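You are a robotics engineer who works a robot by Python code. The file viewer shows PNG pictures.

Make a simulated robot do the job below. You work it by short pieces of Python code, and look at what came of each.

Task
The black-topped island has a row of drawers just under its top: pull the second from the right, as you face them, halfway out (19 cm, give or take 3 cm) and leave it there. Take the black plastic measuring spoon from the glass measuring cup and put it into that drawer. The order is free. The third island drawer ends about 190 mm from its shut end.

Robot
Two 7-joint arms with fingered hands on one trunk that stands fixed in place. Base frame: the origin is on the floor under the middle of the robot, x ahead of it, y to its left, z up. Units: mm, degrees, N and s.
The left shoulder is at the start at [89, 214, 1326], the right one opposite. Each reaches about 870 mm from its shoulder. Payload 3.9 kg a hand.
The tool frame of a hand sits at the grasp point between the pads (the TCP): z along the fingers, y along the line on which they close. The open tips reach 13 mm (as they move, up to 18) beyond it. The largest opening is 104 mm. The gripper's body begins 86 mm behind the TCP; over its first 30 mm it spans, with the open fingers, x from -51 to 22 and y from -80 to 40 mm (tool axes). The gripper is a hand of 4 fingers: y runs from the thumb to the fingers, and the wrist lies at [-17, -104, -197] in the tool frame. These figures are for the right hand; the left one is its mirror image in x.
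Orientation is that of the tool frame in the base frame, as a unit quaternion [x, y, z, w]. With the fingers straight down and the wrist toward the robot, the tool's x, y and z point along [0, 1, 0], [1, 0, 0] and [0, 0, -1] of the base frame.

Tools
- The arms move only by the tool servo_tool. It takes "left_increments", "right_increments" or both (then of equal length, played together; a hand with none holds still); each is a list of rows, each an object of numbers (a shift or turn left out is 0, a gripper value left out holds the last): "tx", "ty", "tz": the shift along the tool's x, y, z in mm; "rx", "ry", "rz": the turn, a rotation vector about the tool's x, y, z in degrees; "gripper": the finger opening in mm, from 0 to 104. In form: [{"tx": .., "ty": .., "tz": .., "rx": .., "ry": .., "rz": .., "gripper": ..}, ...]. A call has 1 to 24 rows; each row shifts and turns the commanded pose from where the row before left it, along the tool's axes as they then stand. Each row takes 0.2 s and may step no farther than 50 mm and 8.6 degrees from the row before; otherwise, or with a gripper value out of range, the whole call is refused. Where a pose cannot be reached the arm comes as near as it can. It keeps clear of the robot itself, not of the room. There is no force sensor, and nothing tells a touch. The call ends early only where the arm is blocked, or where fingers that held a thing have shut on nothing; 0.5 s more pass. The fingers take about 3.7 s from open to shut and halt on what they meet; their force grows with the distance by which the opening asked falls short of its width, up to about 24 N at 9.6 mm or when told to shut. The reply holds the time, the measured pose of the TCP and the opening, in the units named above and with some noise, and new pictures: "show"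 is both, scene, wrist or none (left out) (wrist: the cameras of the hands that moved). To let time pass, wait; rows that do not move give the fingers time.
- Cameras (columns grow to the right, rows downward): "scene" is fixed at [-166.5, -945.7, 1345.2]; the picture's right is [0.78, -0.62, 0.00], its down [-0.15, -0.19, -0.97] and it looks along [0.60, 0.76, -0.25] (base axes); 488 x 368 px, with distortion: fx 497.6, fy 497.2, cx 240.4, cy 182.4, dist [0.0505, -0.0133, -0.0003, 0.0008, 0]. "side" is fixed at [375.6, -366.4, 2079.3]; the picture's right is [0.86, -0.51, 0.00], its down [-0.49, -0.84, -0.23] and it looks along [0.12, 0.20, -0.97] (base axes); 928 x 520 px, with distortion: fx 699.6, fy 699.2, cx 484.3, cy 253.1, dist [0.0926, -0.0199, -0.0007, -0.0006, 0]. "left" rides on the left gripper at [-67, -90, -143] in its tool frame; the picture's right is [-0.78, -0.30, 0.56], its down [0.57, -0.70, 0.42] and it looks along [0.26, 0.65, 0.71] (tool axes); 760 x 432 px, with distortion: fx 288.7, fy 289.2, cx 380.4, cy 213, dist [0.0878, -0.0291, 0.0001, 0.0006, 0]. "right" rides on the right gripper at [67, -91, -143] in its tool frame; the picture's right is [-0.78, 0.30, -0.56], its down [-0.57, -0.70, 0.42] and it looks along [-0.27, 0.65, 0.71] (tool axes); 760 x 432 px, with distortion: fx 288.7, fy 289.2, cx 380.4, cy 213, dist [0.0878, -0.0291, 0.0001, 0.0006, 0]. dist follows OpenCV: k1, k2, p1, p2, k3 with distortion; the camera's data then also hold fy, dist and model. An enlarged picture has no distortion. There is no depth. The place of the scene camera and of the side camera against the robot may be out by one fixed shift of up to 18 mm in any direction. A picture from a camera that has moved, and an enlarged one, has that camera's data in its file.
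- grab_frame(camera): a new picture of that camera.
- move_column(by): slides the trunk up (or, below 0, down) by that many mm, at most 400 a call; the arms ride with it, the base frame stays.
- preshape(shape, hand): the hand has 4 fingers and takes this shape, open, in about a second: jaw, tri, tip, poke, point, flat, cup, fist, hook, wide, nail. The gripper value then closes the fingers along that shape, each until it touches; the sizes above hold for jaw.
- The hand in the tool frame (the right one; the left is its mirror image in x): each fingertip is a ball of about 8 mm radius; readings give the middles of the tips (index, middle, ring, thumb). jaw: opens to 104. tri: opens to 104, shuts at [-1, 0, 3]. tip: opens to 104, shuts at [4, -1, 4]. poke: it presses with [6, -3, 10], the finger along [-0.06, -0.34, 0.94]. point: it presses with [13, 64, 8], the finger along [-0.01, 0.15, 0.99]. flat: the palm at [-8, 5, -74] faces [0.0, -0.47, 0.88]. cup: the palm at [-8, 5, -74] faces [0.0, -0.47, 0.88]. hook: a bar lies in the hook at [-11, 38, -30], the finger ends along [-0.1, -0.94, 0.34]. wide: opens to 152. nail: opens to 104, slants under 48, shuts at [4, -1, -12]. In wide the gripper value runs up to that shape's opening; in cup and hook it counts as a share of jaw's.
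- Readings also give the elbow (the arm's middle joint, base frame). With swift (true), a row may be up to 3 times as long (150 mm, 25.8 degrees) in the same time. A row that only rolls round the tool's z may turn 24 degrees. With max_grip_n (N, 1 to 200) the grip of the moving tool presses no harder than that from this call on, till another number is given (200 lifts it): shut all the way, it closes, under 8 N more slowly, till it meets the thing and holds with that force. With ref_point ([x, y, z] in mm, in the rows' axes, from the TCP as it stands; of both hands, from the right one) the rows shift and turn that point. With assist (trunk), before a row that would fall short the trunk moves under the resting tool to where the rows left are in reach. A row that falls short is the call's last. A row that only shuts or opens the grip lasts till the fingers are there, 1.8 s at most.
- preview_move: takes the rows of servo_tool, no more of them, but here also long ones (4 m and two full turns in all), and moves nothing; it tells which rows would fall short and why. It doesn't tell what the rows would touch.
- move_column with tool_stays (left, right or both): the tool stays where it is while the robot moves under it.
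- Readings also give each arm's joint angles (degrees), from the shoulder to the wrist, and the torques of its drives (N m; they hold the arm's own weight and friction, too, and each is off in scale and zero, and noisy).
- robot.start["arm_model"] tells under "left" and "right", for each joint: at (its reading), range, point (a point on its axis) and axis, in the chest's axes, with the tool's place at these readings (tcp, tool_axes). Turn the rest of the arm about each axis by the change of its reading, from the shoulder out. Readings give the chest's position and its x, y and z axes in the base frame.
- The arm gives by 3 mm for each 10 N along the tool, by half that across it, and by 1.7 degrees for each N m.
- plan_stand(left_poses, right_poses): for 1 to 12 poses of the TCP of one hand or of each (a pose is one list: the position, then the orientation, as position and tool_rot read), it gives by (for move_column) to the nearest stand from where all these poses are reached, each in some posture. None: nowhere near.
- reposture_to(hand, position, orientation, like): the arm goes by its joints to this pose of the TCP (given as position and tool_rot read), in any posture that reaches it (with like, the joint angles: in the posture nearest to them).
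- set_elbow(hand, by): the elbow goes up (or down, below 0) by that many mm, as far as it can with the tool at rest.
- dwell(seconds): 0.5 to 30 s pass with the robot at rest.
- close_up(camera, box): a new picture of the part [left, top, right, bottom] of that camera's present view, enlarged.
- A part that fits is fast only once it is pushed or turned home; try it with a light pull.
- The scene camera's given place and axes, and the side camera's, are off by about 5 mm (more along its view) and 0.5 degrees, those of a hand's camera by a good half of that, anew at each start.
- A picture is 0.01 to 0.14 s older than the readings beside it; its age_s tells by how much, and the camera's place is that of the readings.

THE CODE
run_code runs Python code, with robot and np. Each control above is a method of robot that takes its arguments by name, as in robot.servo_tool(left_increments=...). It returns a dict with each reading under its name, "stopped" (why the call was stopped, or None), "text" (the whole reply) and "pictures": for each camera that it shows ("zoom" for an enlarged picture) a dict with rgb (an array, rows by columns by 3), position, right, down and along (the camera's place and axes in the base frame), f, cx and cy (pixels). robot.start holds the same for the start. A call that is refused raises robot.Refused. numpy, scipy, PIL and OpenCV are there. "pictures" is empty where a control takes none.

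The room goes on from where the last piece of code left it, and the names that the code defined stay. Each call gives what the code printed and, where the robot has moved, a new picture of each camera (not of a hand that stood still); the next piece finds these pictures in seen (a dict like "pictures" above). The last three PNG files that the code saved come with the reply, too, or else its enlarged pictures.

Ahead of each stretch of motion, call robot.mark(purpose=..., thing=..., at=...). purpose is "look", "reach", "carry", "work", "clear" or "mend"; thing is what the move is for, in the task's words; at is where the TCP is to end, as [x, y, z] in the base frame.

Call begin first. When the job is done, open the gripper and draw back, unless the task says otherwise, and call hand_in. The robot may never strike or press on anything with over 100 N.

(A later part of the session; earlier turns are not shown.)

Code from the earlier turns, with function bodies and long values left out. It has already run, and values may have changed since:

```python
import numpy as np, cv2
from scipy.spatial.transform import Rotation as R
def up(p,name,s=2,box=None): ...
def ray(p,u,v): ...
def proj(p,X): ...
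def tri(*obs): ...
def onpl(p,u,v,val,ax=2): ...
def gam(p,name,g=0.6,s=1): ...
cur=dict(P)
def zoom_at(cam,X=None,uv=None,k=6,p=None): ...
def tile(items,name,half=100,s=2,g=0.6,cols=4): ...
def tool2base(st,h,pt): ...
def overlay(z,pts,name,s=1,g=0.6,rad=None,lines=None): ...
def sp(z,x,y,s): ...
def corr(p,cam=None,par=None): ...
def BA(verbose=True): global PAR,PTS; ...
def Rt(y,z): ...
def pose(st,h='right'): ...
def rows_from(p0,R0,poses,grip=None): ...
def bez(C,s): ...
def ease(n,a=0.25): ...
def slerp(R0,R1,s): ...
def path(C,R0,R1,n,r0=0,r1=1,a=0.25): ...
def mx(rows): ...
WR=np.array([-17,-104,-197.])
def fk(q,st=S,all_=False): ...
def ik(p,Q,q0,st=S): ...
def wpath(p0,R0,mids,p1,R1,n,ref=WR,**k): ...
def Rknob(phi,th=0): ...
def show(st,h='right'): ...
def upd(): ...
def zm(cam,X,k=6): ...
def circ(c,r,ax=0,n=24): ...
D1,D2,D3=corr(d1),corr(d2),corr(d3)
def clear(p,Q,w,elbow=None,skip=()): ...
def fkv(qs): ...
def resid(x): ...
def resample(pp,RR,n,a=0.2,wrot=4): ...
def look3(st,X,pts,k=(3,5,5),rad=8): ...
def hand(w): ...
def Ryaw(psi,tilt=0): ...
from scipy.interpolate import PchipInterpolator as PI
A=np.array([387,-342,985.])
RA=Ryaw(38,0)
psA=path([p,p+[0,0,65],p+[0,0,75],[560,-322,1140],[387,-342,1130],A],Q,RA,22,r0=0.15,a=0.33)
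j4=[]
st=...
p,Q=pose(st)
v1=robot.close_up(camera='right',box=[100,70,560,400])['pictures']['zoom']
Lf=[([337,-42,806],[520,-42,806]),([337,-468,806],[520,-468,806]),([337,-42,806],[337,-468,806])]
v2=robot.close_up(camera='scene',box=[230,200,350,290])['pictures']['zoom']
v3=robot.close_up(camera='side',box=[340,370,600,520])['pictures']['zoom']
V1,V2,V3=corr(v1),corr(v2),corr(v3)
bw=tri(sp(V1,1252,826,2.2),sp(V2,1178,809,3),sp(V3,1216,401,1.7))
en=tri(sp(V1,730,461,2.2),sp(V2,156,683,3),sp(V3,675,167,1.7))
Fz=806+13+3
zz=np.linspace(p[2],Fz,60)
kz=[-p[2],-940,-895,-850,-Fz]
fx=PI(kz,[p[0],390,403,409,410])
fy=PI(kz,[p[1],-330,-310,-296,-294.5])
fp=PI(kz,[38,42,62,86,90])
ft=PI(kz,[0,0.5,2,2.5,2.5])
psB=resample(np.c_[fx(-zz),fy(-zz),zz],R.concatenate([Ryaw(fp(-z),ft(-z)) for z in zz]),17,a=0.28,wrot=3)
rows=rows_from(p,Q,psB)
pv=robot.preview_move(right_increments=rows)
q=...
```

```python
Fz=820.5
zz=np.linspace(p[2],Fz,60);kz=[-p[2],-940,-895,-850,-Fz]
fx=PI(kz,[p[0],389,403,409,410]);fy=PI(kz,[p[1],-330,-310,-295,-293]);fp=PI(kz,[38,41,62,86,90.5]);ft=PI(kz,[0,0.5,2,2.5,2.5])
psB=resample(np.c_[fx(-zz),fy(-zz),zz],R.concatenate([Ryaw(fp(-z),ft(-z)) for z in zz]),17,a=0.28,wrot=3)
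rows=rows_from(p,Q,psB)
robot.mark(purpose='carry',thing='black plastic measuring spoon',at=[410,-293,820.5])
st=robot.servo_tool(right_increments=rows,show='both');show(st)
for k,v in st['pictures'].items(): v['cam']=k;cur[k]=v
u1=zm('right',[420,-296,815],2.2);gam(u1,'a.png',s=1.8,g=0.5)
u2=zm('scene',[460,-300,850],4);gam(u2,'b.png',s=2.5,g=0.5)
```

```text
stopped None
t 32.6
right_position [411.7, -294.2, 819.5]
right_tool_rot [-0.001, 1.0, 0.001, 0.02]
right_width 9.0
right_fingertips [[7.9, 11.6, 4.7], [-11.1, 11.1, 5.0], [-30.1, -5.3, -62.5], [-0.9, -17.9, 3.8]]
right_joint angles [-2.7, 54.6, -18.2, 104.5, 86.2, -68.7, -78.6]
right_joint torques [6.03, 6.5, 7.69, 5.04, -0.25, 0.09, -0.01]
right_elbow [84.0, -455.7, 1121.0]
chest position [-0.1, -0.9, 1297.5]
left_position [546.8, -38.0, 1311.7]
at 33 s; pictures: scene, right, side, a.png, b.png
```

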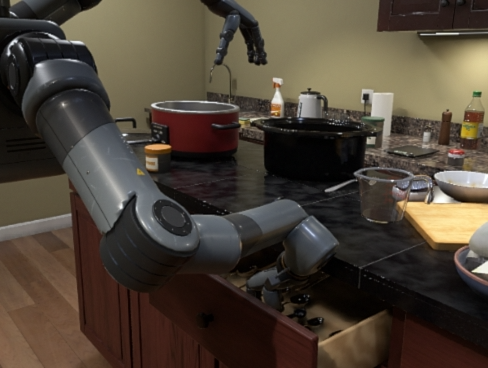

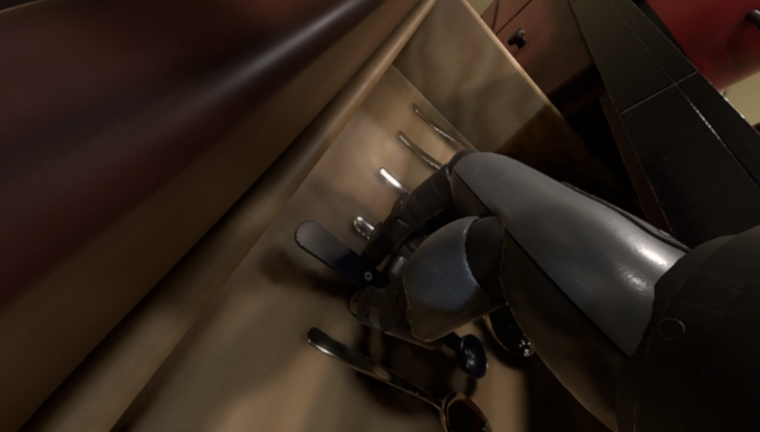

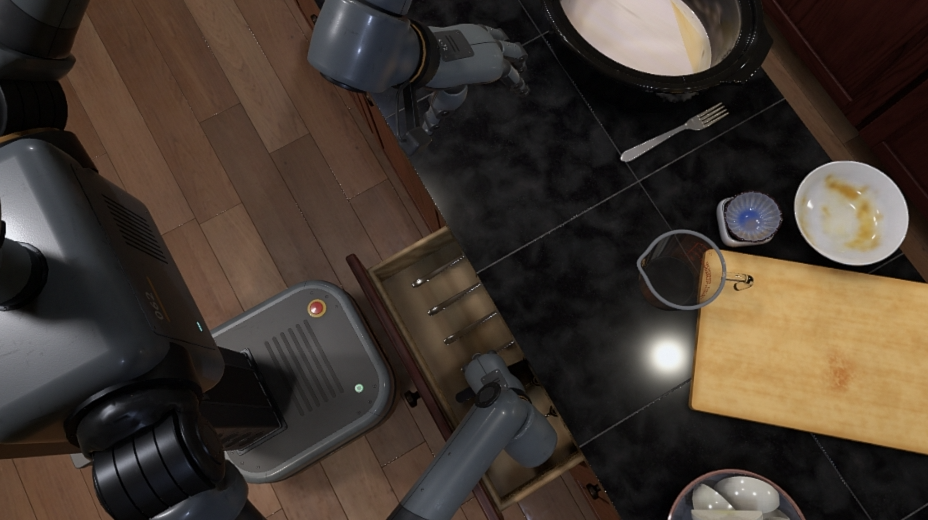

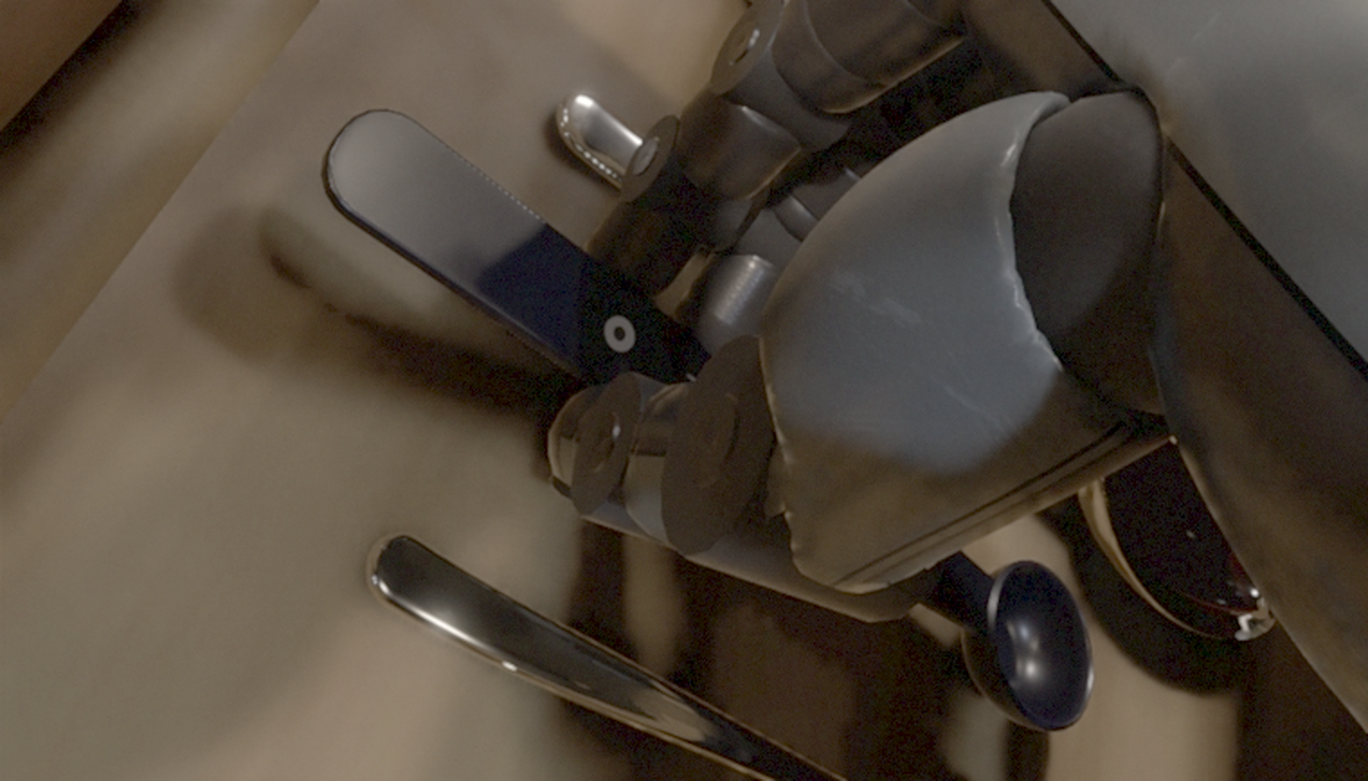

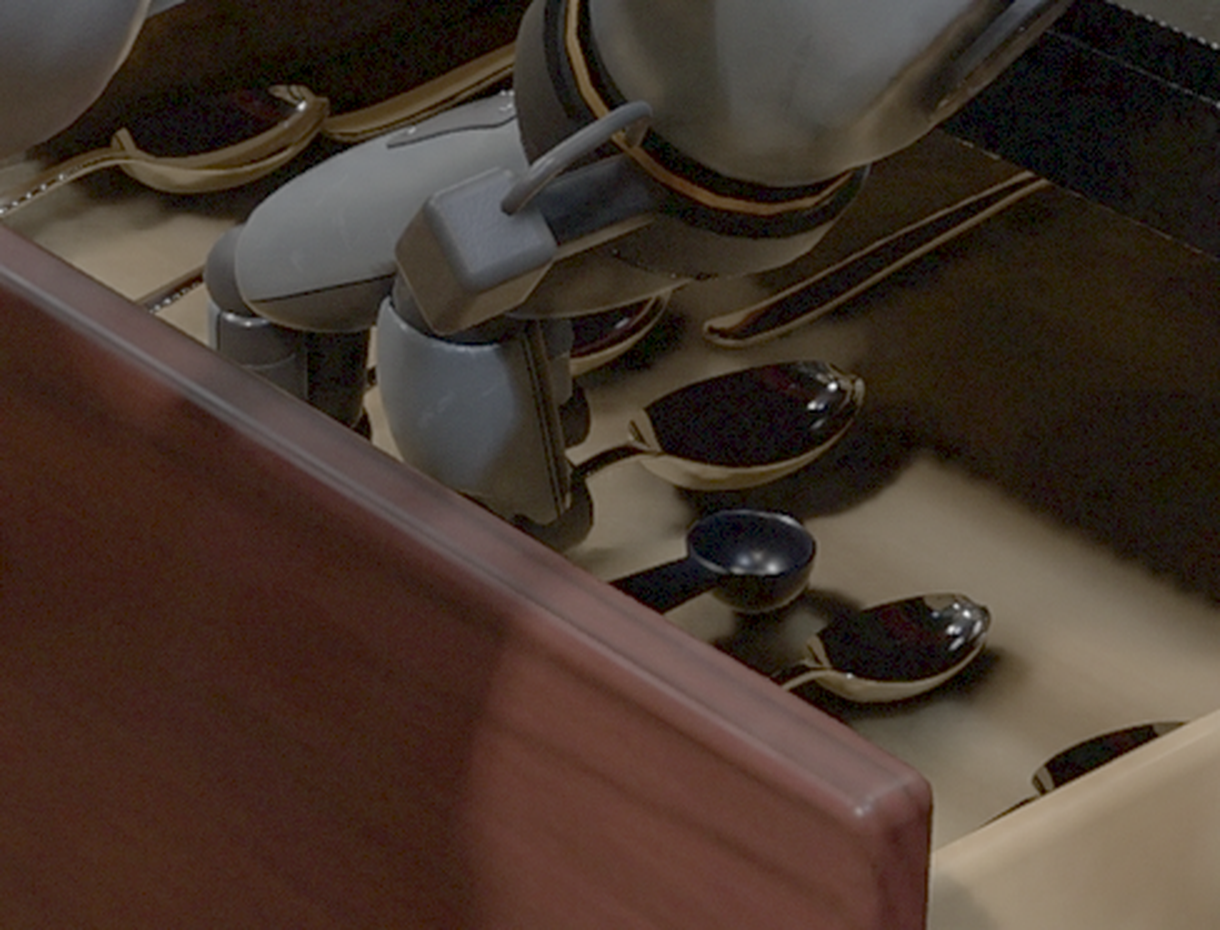

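```python
p,Q=pose(st)
E=np.array([400,-300,1070.])
psC=path([p,p+[-2,0,100],E],Q,Q,12,a=0.35)
rows=[{'gripper':30},{'tz':0}]+rows_from(p,Q,psC,grip=[30,30,30,36,42,48,54,60,66,72,78,84])
pv=robot.preview_move(right_increments=rows);print(mx(rows[2:]),pv['text'])
if 'every row' in pv['text']:
    robot.mark(purpose='clear',thing='black plastic measuring spoon',at=[float(v) for v in E])
    st=robot.servo_tool(right_increments=rows,show='both');show(st)
    for k,v in st['pictures'].items(): v['cam']=k;cur[k]=v
    f1=robot.close_up(camera='side',box=[250,210,700,520])['pictures']['zoom'];f1['cam']='side';gam(f1,'a.png',s=2)
    f2=zm('scene',[290,-256,856],6);gam(f2,'b.png',s=2,g=0.5)
    f3=zm('side',[290,-256,856],6);gam(f3,'c.png',s=1)
```

```text
(np.float64(27.8), np.float64(0.0)) every row is in reach
right fingertips at the last pose, as now bent (base frame): [[390.0, -286.0, 1066.0], [409.0, -287.0, 1066.0], [425.0, -303.0, 1135.0], [398.0, -316.0, 1068.0]]
stopped None
t 36.9
right_position [398.4, -298.0, 1071.7]
right_tool_rot [-0.005, 1.0, 0.0, 0.02]
right_width 84.1
right_fingertips [[11.0, 49.7, 3.8], [-11.0, 49.4, 3.5], [-30.0, -6.8, -54.3], [0.6, -50.5, 3.7]]
right_joint angles [-7.8, 70.7, 14.5, 127.5, 109.2, -85.3, -58.2]
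right_joint torques [6.15, 7.68, 8.23, 1.24, -0.22, 0.22, -0.05]
right_elbow [70.3, -500.4, 1206.0]
chest position [-0.3, -0.8, 1297.5]
left_position [546.6, -37.9, 1311.8]
at 37 s; pictures: scene, right, side, a.png, b.png, c.png
```

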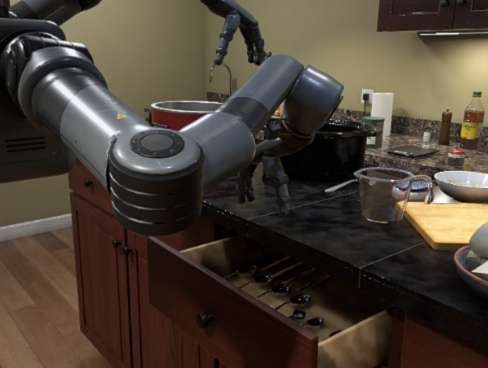

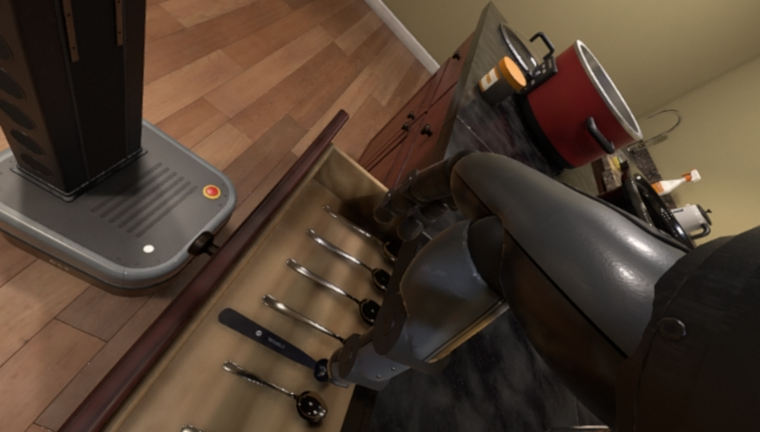

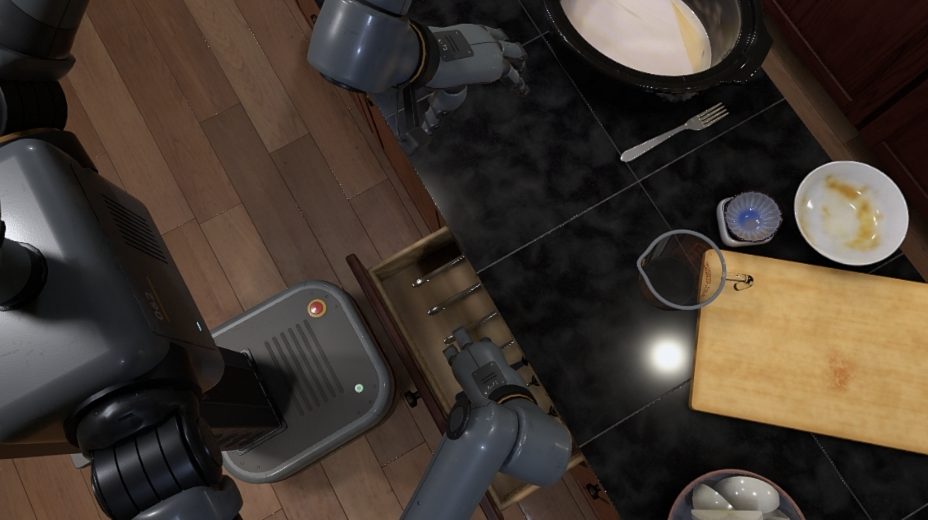

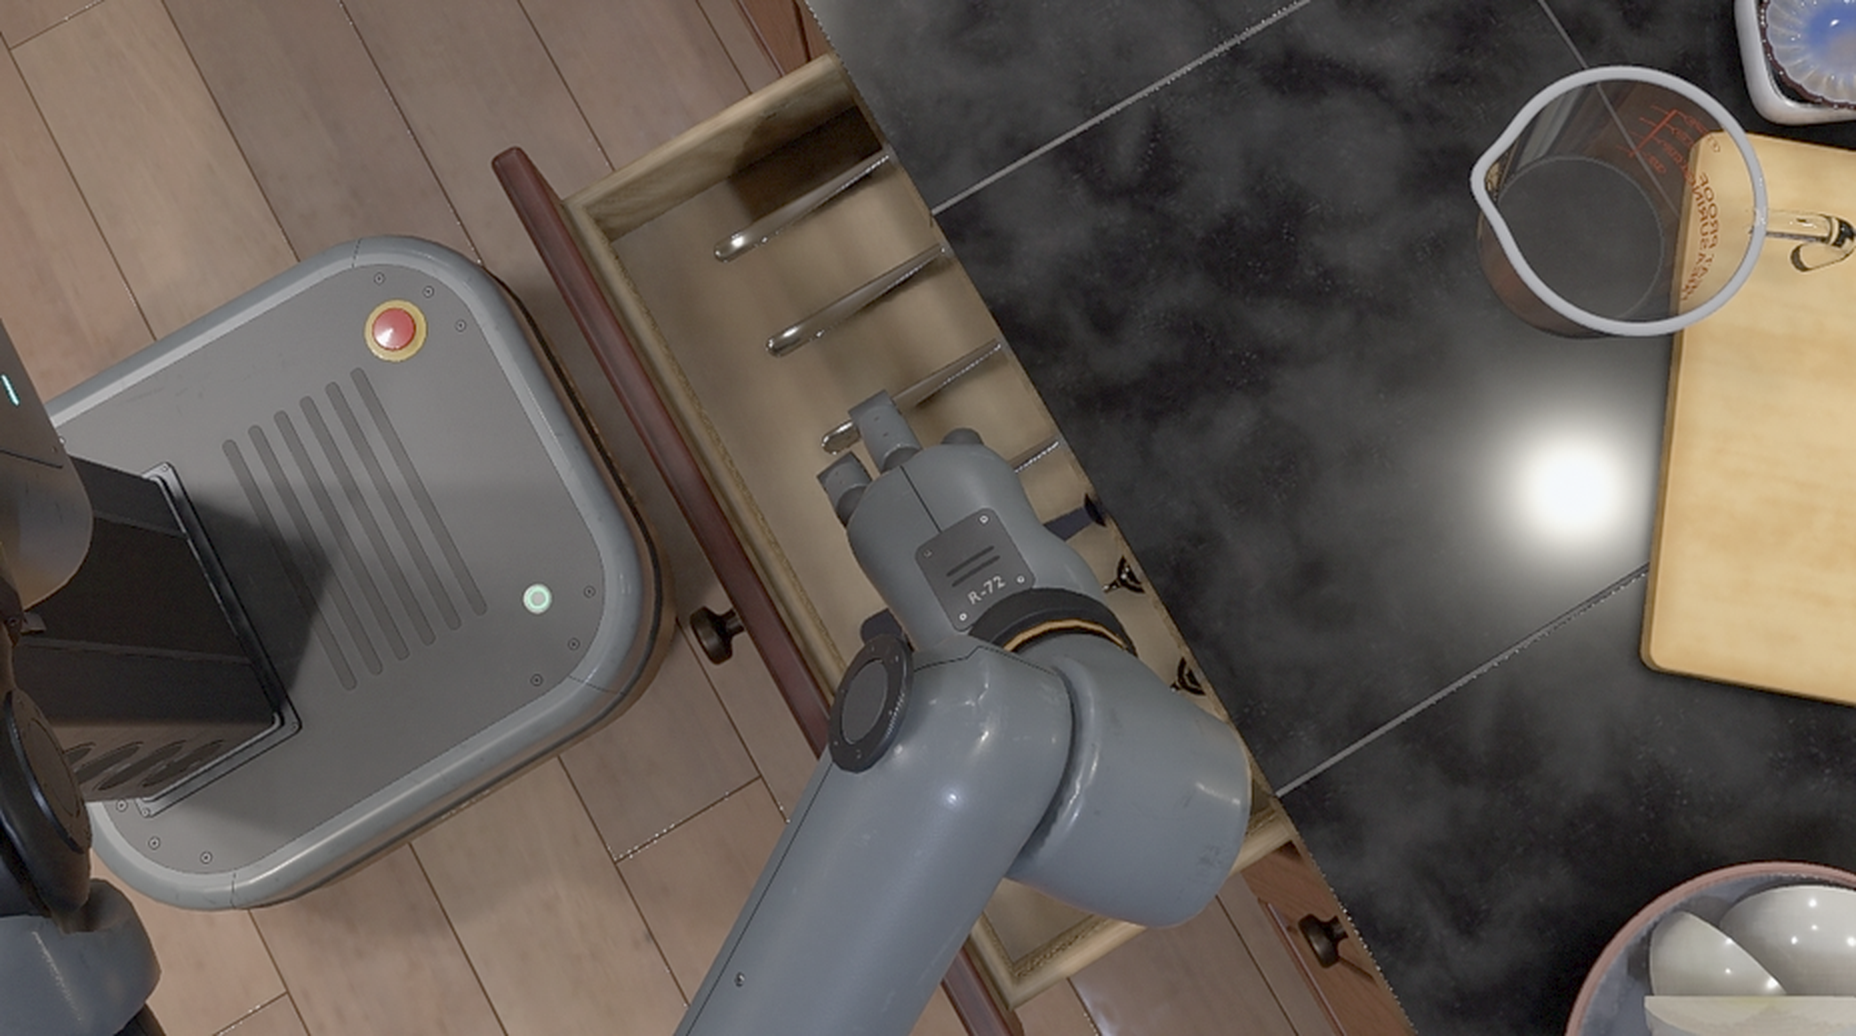

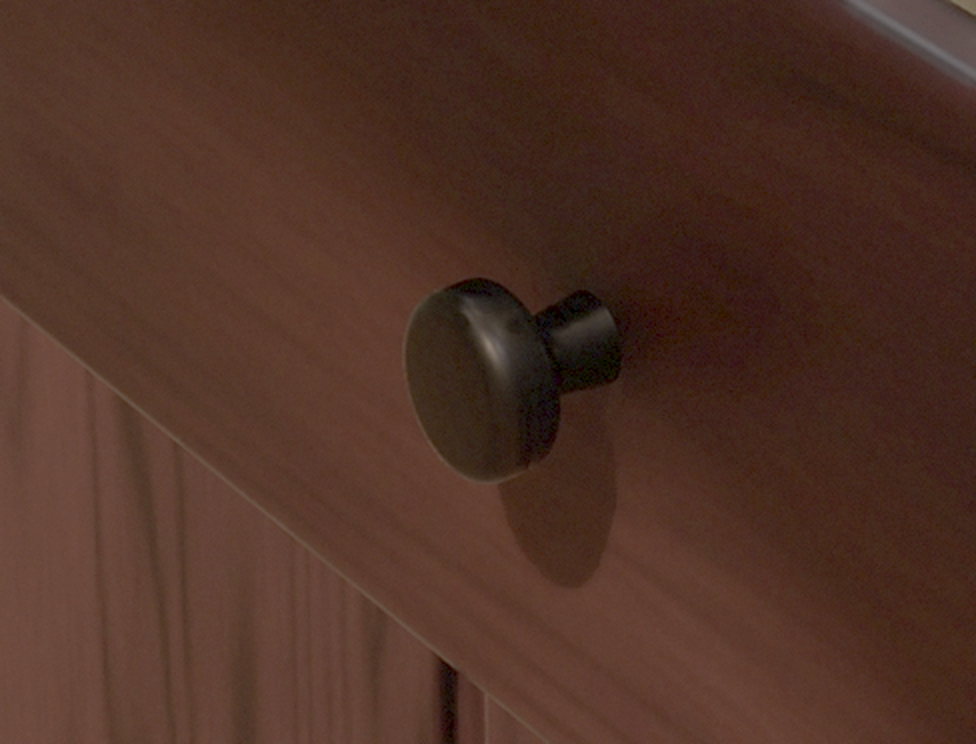

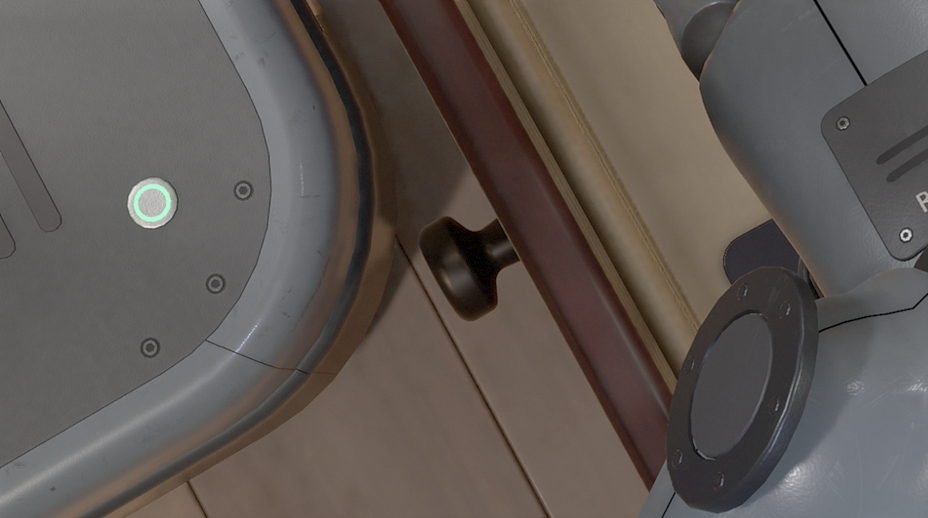

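```python
k=tri(sp(corr(f2),482,381,2),(corr(f3),457,268));print(k,'travel',PTS['knob'][0]-k[0][0])
print('neighbour (shut) knob',onpl(*sp(D2,233,81,3),856))
```

```text
(array([ 287.2, -256.1,  856.7]), [0.2, 0.2]) travel 199.42044661848644
neighbour (shut) knob [490.6 270.1 856. ]
at 37 s; pictures: none, as the robot has not moved
```

Request:
hand_in()

```text
Handed in.
```

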